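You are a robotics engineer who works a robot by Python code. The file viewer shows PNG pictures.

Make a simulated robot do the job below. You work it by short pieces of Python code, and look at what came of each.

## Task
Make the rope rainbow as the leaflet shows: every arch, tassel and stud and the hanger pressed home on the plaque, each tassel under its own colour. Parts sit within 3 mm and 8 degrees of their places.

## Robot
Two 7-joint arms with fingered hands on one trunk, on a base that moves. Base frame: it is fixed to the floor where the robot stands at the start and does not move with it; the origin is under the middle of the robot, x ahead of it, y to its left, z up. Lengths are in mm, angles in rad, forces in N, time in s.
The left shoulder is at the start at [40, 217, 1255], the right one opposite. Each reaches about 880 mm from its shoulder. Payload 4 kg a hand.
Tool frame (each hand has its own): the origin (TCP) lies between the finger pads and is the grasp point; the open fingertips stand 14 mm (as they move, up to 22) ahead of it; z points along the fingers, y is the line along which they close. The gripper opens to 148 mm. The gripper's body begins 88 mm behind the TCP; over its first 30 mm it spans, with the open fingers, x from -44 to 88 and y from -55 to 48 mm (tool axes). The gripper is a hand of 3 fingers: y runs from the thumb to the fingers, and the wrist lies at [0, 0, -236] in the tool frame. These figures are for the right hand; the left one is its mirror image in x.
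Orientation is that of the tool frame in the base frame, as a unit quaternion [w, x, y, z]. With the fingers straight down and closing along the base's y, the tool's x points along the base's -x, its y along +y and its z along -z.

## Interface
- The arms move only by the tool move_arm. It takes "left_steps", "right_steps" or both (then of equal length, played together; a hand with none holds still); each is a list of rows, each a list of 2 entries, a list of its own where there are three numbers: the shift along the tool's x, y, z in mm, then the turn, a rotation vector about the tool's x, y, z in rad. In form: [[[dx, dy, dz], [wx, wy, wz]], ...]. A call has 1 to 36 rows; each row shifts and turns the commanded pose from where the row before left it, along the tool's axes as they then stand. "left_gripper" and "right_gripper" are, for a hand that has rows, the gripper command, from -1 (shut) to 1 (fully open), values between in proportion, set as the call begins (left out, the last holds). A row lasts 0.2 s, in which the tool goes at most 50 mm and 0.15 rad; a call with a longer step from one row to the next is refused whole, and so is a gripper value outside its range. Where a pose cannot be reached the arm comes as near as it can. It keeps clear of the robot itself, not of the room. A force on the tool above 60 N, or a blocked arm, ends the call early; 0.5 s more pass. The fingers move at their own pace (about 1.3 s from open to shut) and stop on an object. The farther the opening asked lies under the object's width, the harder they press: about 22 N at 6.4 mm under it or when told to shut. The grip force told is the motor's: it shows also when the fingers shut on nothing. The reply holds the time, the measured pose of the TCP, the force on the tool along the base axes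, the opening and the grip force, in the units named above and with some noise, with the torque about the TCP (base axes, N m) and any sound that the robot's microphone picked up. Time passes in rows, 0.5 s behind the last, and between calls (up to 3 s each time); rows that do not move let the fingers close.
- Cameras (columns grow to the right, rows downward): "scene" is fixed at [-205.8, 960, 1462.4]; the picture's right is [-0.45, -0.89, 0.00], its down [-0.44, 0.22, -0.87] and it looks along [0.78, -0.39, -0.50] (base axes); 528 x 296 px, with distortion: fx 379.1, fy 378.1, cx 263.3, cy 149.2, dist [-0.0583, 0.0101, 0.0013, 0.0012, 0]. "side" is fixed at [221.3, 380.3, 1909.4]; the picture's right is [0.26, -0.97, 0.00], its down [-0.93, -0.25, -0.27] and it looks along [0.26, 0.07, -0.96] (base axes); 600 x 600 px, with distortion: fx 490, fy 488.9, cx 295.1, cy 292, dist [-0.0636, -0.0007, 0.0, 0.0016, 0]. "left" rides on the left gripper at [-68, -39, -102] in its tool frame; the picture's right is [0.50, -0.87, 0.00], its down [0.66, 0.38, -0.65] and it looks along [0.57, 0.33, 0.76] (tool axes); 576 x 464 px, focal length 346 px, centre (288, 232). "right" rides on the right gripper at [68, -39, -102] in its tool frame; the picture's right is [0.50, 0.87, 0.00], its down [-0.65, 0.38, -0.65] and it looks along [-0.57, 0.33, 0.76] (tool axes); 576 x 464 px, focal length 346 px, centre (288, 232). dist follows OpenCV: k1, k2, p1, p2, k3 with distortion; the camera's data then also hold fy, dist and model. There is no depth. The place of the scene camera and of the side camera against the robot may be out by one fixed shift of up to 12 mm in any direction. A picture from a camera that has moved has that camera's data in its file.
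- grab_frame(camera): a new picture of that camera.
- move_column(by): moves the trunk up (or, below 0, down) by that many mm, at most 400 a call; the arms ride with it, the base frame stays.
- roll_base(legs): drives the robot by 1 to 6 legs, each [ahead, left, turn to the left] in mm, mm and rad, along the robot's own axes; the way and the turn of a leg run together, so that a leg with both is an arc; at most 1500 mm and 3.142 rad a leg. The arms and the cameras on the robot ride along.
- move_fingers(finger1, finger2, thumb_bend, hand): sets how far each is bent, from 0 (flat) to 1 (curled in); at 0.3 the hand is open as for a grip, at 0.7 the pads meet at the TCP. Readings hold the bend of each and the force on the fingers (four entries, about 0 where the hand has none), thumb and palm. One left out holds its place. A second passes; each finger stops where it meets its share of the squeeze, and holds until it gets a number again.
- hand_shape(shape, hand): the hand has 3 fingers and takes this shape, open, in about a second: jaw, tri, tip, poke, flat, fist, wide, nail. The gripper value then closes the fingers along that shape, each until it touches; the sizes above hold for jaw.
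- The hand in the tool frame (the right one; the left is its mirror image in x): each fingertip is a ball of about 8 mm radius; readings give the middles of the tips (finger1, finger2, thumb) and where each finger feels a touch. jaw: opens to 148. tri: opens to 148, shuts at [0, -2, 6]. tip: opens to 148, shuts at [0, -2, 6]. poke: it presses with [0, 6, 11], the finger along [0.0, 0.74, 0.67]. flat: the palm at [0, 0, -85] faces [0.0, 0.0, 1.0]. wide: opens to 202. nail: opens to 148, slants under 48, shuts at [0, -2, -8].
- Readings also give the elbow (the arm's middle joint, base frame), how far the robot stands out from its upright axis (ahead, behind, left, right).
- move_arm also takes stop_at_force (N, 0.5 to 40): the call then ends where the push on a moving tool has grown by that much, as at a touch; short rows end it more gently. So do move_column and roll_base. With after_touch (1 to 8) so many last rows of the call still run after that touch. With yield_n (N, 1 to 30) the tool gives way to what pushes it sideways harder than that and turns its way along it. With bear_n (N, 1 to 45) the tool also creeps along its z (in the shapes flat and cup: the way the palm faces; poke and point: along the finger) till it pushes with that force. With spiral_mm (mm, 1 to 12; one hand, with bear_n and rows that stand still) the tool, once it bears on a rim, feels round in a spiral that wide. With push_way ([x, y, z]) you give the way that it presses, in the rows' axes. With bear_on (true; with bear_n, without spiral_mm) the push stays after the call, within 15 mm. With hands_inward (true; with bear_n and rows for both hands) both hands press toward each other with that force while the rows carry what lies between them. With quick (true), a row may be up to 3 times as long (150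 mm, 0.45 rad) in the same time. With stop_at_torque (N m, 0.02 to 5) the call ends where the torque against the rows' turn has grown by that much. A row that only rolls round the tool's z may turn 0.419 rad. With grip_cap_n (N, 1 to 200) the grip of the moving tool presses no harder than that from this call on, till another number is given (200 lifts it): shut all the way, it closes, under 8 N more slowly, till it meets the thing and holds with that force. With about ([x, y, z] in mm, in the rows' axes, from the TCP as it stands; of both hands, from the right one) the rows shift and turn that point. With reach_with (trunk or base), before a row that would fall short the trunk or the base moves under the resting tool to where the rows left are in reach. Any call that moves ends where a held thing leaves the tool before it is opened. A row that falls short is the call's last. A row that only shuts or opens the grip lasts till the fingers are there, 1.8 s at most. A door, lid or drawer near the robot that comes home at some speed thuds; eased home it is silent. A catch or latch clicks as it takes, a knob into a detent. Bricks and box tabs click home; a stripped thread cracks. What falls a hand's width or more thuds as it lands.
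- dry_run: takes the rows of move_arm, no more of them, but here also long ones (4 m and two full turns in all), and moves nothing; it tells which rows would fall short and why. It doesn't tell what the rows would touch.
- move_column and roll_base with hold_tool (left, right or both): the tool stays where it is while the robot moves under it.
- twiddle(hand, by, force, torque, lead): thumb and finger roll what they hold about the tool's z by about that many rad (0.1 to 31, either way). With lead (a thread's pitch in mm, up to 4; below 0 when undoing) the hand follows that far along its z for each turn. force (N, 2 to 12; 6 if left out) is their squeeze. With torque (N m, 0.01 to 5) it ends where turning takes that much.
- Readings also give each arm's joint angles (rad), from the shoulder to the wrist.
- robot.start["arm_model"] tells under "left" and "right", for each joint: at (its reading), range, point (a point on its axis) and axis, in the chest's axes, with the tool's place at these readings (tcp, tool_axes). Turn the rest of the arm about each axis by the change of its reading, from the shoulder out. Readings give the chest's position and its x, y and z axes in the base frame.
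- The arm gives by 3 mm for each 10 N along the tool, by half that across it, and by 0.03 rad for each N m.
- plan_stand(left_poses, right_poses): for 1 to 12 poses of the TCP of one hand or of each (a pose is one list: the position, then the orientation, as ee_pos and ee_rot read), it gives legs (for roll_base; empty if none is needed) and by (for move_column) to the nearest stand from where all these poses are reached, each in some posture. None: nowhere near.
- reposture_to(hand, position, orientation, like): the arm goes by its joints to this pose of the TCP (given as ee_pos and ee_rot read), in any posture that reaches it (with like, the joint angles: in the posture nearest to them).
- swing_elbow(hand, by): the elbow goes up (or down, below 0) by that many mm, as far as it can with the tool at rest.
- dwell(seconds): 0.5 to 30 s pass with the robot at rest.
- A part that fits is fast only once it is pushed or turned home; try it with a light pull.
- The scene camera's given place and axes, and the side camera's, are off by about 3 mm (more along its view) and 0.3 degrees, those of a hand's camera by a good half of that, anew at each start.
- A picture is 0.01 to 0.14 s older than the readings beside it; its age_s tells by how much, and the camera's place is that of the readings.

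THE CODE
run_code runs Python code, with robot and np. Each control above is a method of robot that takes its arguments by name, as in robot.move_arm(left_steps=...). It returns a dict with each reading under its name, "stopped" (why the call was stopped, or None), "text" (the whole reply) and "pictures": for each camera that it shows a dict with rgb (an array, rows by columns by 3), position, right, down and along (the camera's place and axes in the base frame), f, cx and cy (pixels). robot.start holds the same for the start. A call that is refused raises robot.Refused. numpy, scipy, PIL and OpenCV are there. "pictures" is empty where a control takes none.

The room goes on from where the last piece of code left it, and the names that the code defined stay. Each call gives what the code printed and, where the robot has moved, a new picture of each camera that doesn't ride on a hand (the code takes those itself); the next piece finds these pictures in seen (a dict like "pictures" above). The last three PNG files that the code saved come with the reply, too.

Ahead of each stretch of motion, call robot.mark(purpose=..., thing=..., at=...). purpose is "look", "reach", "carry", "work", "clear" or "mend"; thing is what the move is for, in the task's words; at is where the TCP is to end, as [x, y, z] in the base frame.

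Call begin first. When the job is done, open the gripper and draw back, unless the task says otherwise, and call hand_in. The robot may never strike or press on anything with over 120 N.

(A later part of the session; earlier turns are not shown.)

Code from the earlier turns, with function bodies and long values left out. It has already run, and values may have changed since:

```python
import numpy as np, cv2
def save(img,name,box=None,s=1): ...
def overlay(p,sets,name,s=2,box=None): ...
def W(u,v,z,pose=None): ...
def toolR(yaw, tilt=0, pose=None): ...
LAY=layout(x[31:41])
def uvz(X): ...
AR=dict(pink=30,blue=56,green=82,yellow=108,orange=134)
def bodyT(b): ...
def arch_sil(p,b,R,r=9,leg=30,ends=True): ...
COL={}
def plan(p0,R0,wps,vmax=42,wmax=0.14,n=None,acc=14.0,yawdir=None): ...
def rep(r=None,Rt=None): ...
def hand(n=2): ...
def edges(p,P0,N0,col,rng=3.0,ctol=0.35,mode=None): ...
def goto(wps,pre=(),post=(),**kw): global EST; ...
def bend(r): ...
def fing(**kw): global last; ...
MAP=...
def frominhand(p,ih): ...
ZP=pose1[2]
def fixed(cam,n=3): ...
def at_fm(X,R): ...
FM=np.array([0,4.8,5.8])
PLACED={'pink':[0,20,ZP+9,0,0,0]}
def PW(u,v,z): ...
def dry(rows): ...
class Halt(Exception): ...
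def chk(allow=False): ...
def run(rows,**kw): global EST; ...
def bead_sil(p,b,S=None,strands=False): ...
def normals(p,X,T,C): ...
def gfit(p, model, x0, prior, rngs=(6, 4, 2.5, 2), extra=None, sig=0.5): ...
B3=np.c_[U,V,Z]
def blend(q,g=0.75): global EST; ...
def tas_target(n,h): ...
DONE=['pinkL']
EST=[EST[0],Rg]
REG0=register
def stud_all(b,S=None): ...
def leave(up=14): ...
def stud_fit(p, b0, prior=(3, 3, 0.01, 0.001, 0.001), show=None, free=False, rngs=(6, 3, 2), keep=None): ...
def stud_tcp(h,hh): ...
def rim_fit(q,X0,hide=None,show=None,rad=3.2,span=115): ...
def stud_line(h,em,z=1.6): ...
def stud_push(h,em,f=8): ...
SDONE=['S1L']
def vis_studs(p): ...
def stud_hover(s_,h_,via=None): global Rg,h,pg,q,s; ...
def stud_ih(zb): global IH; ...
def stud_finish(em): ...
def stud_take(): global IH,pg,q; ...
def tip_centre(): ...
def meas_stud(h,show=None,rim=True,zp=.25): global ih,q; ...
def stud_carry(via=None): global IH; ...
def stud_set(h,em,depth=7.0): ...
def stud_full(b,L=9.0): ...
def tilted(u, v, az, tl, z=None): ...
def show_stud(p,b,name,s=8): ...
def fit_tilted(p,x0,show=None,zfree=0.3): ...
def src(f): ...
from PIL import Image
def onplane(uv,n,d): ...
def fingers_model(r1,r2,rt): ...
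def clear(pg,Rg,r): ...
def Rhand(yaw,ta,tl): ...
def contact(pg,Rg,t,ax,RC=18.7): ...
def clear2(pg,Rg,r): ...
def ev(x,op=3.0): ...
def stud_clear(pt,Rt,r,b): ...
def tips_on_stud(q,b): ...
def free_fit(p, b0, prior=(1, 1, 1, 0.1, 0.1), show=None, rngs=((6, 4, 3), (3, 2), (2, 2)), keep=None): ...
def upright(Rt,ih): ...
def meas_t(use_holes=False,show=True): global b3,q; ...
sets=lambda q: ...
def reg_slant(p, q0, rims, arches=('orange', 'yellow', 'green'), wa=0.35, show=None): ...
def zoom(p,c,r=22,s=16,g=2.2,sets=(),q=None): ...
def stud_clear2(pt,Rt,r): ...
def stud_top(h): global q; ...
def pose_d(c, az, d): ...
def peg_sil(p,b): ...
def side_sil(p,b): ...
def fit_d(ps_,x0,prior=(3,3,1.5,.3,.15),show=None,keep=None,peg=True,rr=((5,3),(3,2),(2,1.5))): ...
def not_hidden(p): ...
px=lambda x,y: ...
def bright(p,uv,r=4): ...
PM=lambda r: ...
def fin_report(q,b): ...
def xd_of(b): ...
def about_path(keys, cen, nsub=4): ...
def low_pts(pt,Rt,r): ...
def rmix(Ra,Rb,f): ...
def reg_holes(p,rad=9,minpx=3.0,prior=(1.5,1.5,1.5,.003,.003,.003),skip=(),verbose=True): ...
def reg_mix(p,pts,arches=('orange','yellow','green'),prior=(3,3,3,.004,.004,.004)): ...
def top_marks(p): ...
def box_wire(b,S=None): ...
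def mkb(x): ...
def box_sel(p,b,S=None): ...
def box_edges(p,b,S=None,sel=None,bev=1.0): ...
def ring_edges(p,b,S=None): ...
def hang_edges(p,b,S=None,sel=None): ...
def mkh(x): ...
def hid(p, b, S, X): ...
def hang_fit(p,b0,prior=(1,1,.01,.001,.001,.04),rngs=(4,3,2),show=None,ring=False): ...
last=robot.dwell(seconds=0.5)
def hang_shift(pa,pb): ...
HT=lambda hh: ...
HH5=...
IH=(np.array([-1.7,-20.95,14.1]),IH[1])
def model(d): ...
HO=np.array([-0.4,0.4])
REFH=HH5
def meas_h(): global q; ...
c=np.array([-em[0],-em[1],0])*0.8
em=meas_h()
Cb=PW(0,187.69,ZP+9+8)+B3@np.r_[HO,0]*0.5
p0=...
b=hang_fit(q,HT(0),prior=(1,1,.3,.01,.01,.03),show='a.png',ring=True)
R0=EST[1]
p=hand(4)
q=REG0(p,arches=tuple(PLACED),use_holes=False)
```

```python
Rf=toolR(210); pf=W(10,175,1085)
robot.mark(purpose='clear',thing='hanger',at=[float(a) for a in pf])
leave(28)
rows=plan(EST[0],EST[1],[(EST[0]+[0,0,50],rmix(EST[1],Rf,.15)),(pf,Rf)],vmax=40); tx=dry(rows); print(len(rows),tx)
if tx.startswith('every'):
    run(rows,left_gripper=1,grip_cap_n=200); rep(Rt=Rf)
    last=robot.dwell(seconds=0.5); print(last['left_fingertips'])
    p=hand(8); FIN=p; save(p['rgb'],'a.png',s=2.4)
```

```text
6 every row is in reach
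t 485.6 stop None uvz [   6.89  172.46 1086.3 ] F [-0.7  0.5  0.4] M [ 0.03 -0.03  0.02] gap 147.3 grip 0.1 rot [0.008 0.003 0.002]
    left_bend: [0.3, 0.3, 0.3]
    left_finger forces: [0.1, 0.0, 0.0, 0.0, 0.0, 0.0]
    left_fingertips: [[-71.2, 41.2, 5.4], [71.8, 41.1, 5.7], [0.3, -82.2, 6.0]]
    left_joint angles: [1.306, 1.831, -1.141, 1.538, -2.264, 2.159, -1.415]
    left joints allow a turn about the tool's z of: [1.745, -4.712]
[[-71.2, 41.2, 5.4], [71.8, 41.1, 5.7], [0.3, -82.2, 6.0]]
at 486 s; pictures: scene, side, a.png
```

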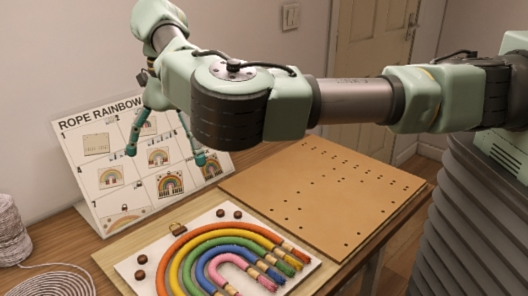

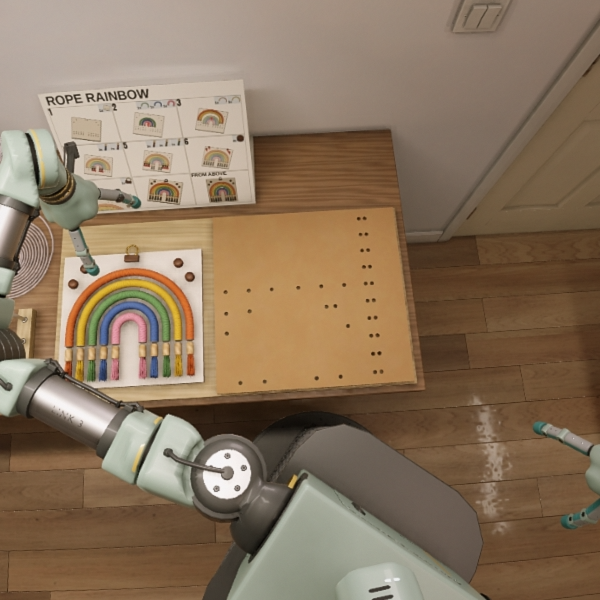

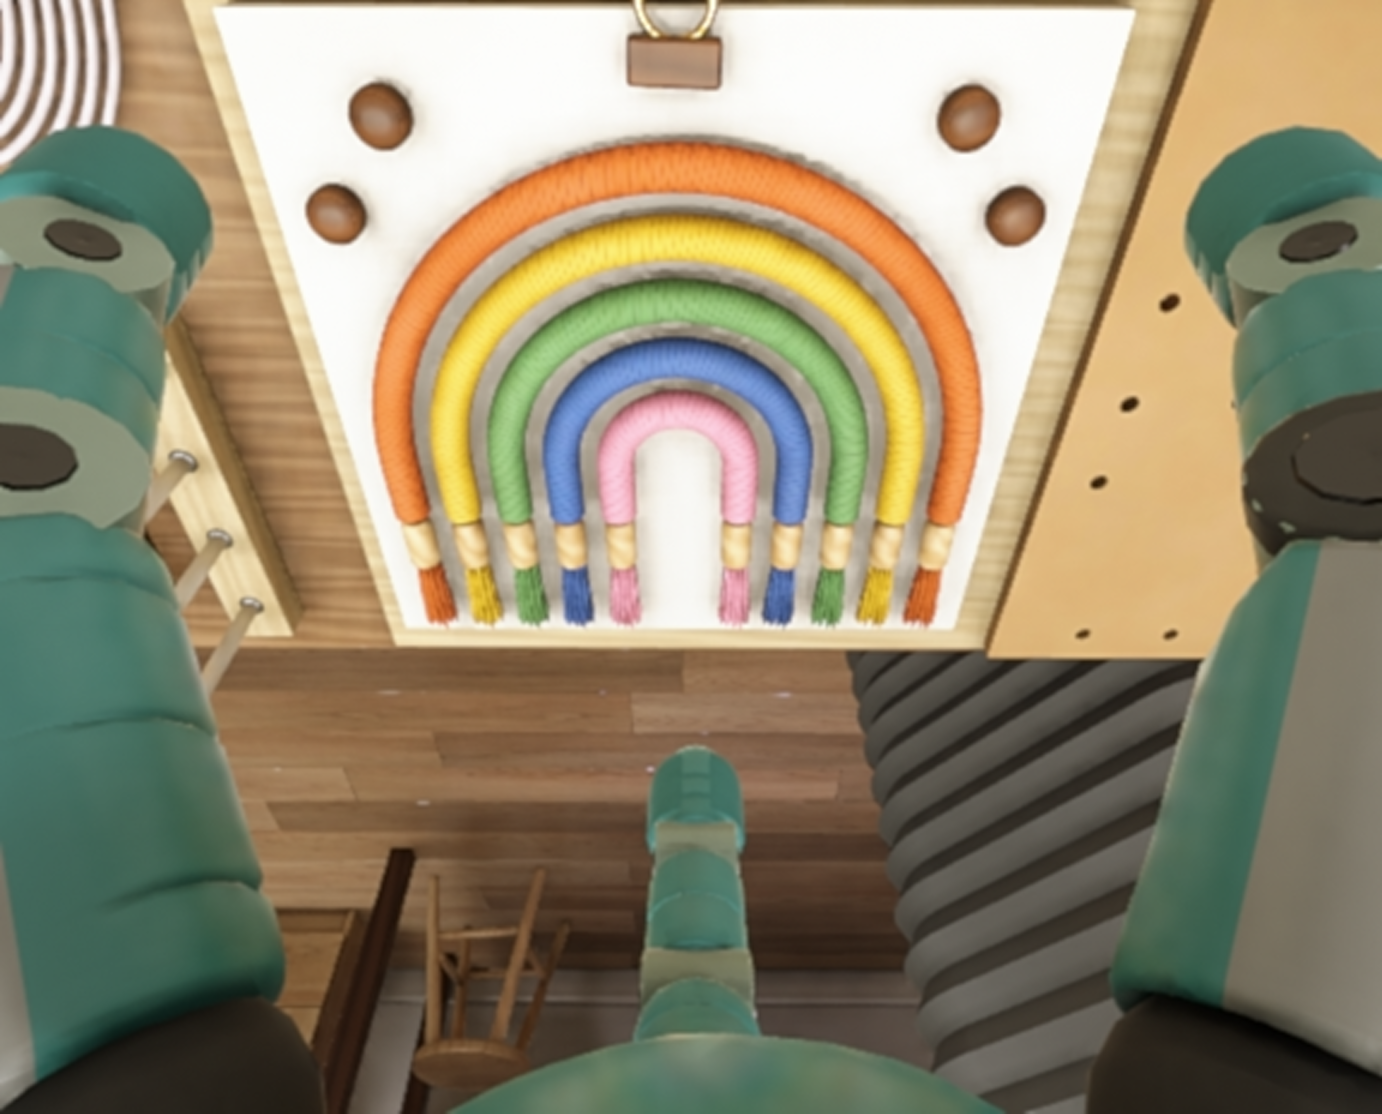

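```python
q=REG0(FIN,arches=tuple(PLACED),prior=(2,2,2,.004,.004,.004))
for n_ in PLACED:
    X,T,C=arch_sil(q,MAP[n_],AR[n_],8.9); P0,N=normals(q,X,T,C); off,ok=edges(q,P0,N,COL[n_],4); dist=np.linalg.norm(X-q['position'],axis=1)
    print(n_,'edge offsets mm: median',np.median(np.abs(off[ok])*dist[ok]/346).round(2),'90%',np.percentile(np.abs(off[ok])*dist[ok]/346,90).round(2),ok.sum())
for k in sorted(DONE):
    b0=tas_target(k,0); x,sd,info=gfit(q,lambda x:(q,)+tuple(bead_sil(q,x)),b0,[2,1,.3,.001,.001,.05],rngs=(3,2)); print(k,(x-b0)[:3].round(1),np.degrees((x-b0)[5]).round(1),info['n'],info['med'])
SB={k:np.r_[uvz(PW(*LAY[k],ZP)),0,0,0] for k in SDONE}
for k in SDONE:
    b=stud_fit(q,SB[k],prior=(2,2,.01,.001,.001),rngs=(3,2)); print(k,(b-SB[k])[:3].round(1))
b=hang_fit(q,HT(0),prior=(2,2,.01,.001,.001,.05),rngs=(3,2)); print('hanger',(b-HT(0))[:2].round(1),np.degrees((b-HT(0))[5]).round(1))
S_=[(arch_sil(q,MAP[n_],AR[n_],8.9)[0],(0,0,0)) for n_ in PLACED]+[(bead_sil(q,tas_target(k,0))[0],(255,0,0)) for k in DONE]+[(stud_all(SB[k])[0][::2],(0,255,255)) for k in SB]+[(box_wire(HT(0)),(0,255,255))]
overlay(q,S_,'a.png',s=4,box=(110,0,450,275))
ps=fixed('side',8); pc=fixed('scene',8)
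A=cv2.resize(ps['rgb'][235:395,50:215],None,fx=4.5,fy=4.5,interpolation=cv2.INTER_CUBIC); Bm=cv2.resize(ps['rgb'][170:210,200:242],(A.shape[1],A.shape[0]),interpolation=cv2.INTER_CUBIC)
Image.fromarray(np.hstack([A,Bm])).save('b.png')
s0=robot.start['pictures']['side']['rgb']; Image.fromarray(np.hstack([s0[60:430,0:440],ps['rgb'][60:430,0:440]])).resize((1584,666),Image.BICUBIC).save('c.png')
```

```text
reg n [70, 106, 136, 138, 204] 0 med 0.26 d [ 0.61 -1.4   2.64] [ 0.003 -0.002  0.002] sd [0.67 0.71 0.47] tcp [   6.59  171.36 1087.47] est [  10.  175. 1085.]
pink edge offsets mm: median 0.42 90% 1.57 70
blue edge offsets mm: median 0.11 90% 0.34 106
green edge offsets mm: median 0.14 90% 1.19 136
yellow edge offsets mm: median 0.16 90% 0.45 137
orange edge offsets mm: median 0.17 90% 1.89 204
blueL [ 0.8 -0.   0. ] 1.7 32 0.35
blueR [ 0.4  0.3 -0. ] -0.6 32 0.31
greenL [ 0.6 -0.3 -0. ] 0.7 32 0.38
greenR [-0.5  0.4 -0.1] 0.4 32 0.58
orangeL [ 0.2 -0.4  0. ] 0.5 32 0.32
orangeR [ 0.   0.5 -0. ] 1.5 32 0.42
pinkL [ 0.2  1.4 -0.1] 1.2 32 0.5
pinkR [ 0.1  0.9 -0.1] 0.0 32 0.47
yellowL [ 0.8  0.4 -0. ] 4.9 32 0.65
yellowR [-0.   0.9 -0.1] 0.4 32 0.73
stud [-109.165  173.371  848.178   -0.       0.   ]  sd [0.106 0.093 0.01  0.001 0.001] 50 0.48
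S1L [-1.1 -0.3 -0. ]
stud [-135.176  138.133  848.178    0.      -0.   ]  sd [0.123 0.116 0.01  0.001 0.001] 50 0.6
S2L [-1.  -0.6 -0. ]
stud [107.674 174.195 848.178  -0.     -0.   ]  sd [0.105 0.095 0.01  0.001 0.001] 50 0.49
S1R [-0.   0.6 -0. ]
stud [133.902 139.181 848.178  -0.      0.   ]  sd [0.118 0.119 0.01  0.001 0.001] 50 0.55
S2R [ 0.2  0.5 -0. ]
hanger [ -0.761 191.891 848.178  -0.     -0.     -0.027] sd [0.103 0.095 0.01  0.001 0.001 0.01 ] 46 0.31
hanger [-0.6  0.3] -1.5
at 486 s; pictures: a.png, b.png, c.png
```

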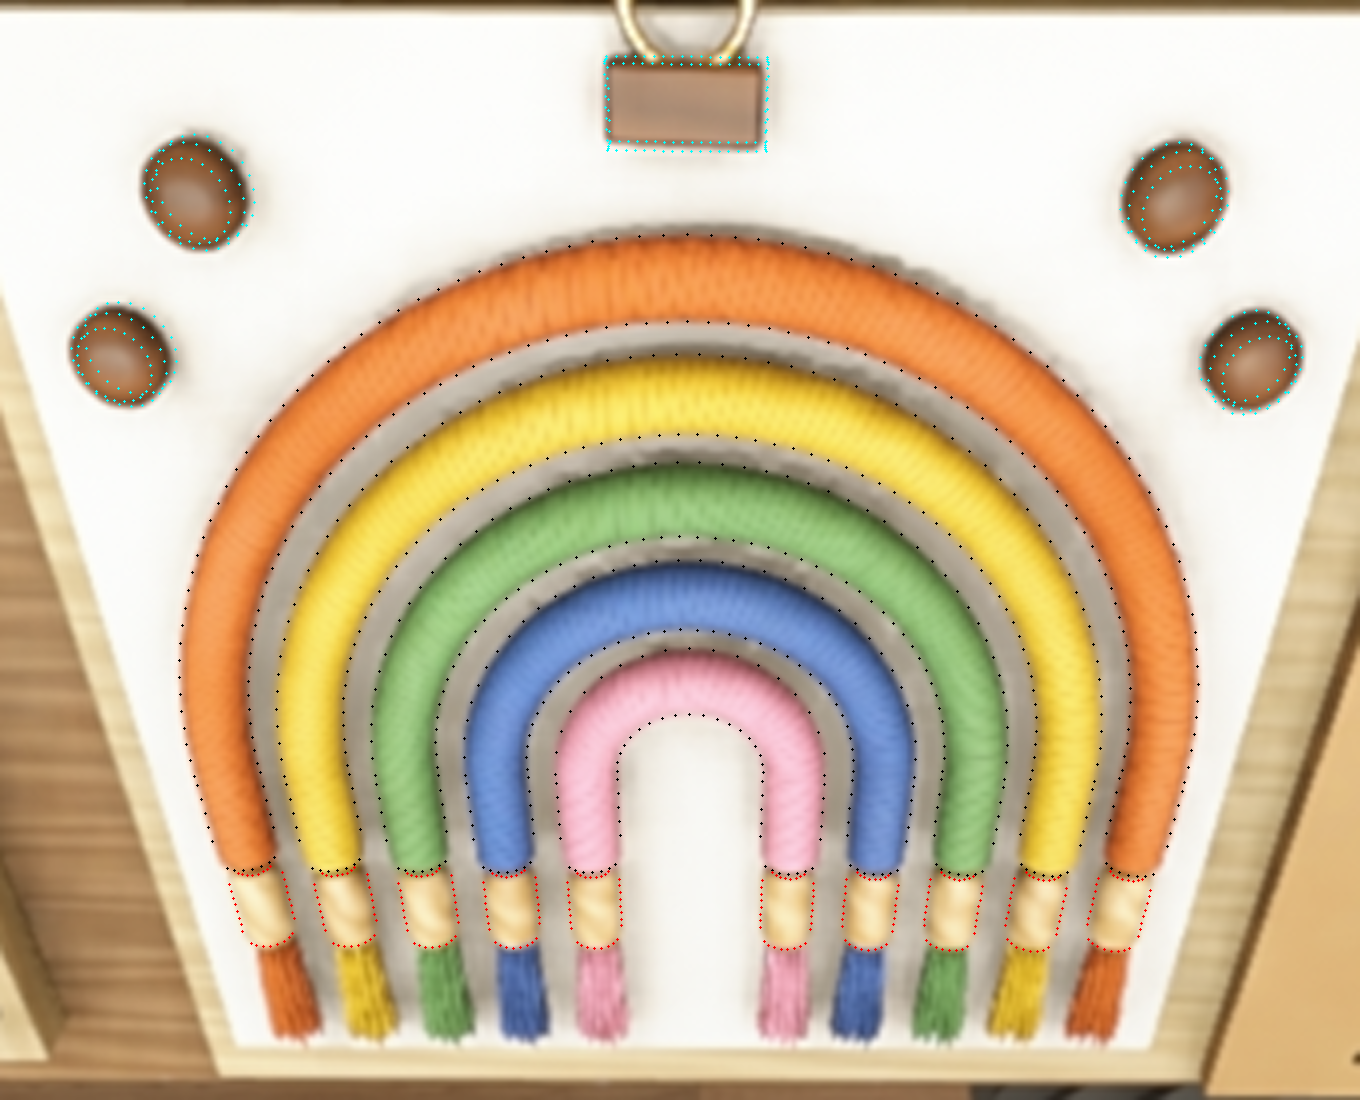

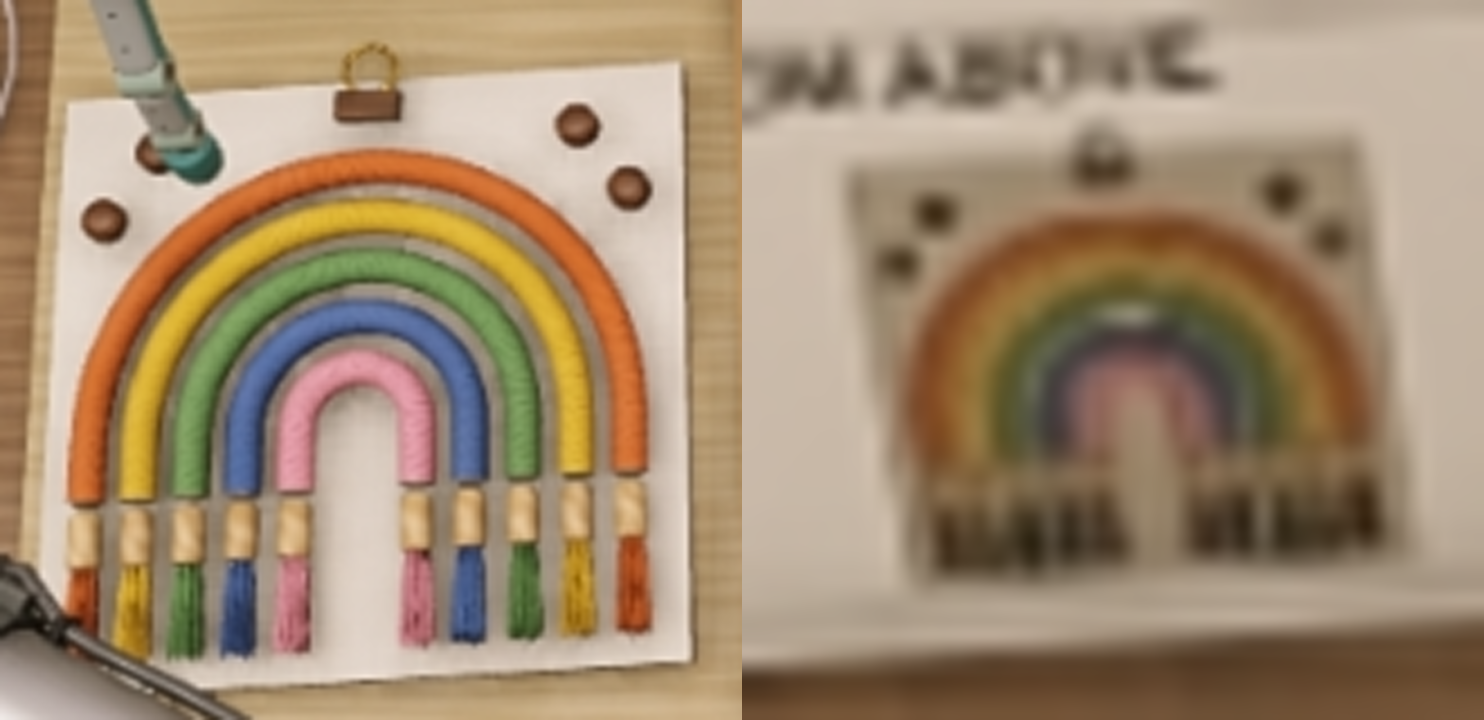

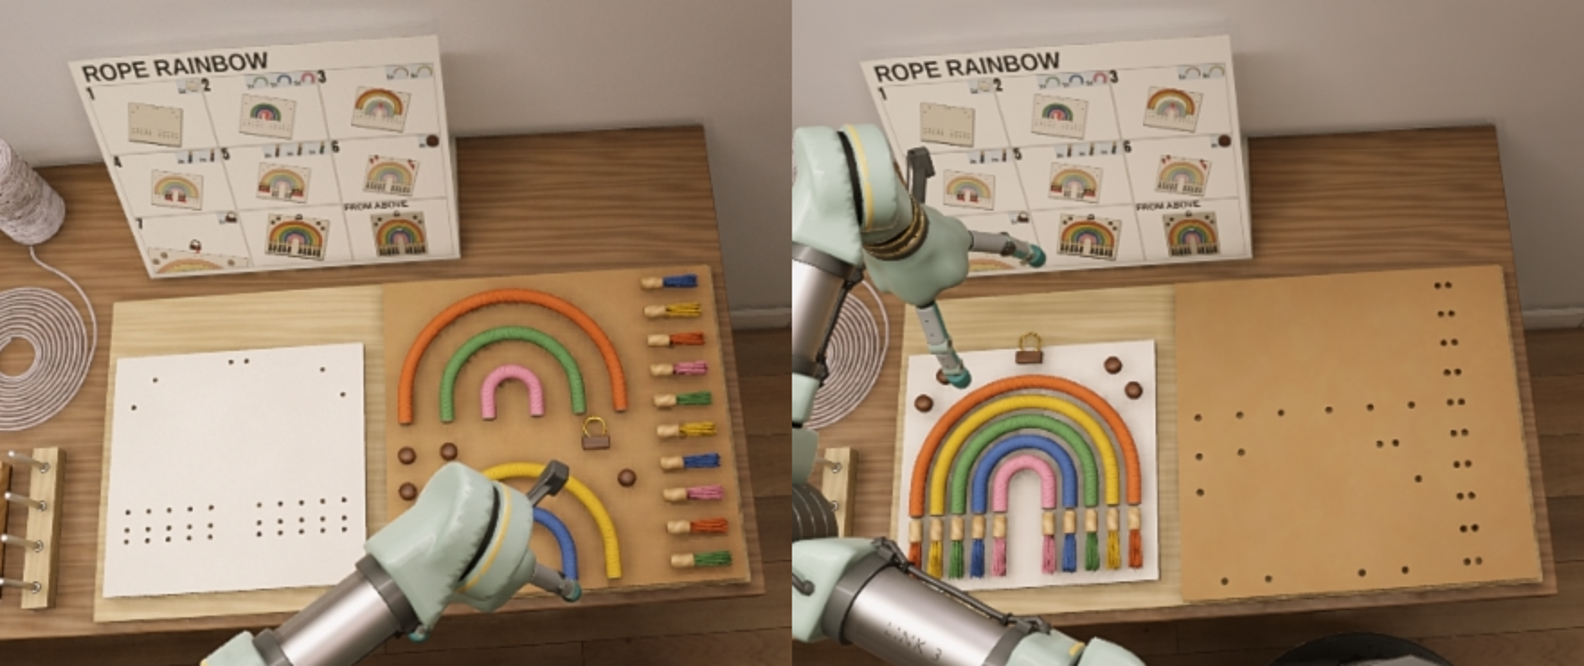

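Request:
hand_in()

```text
Handed in.
```

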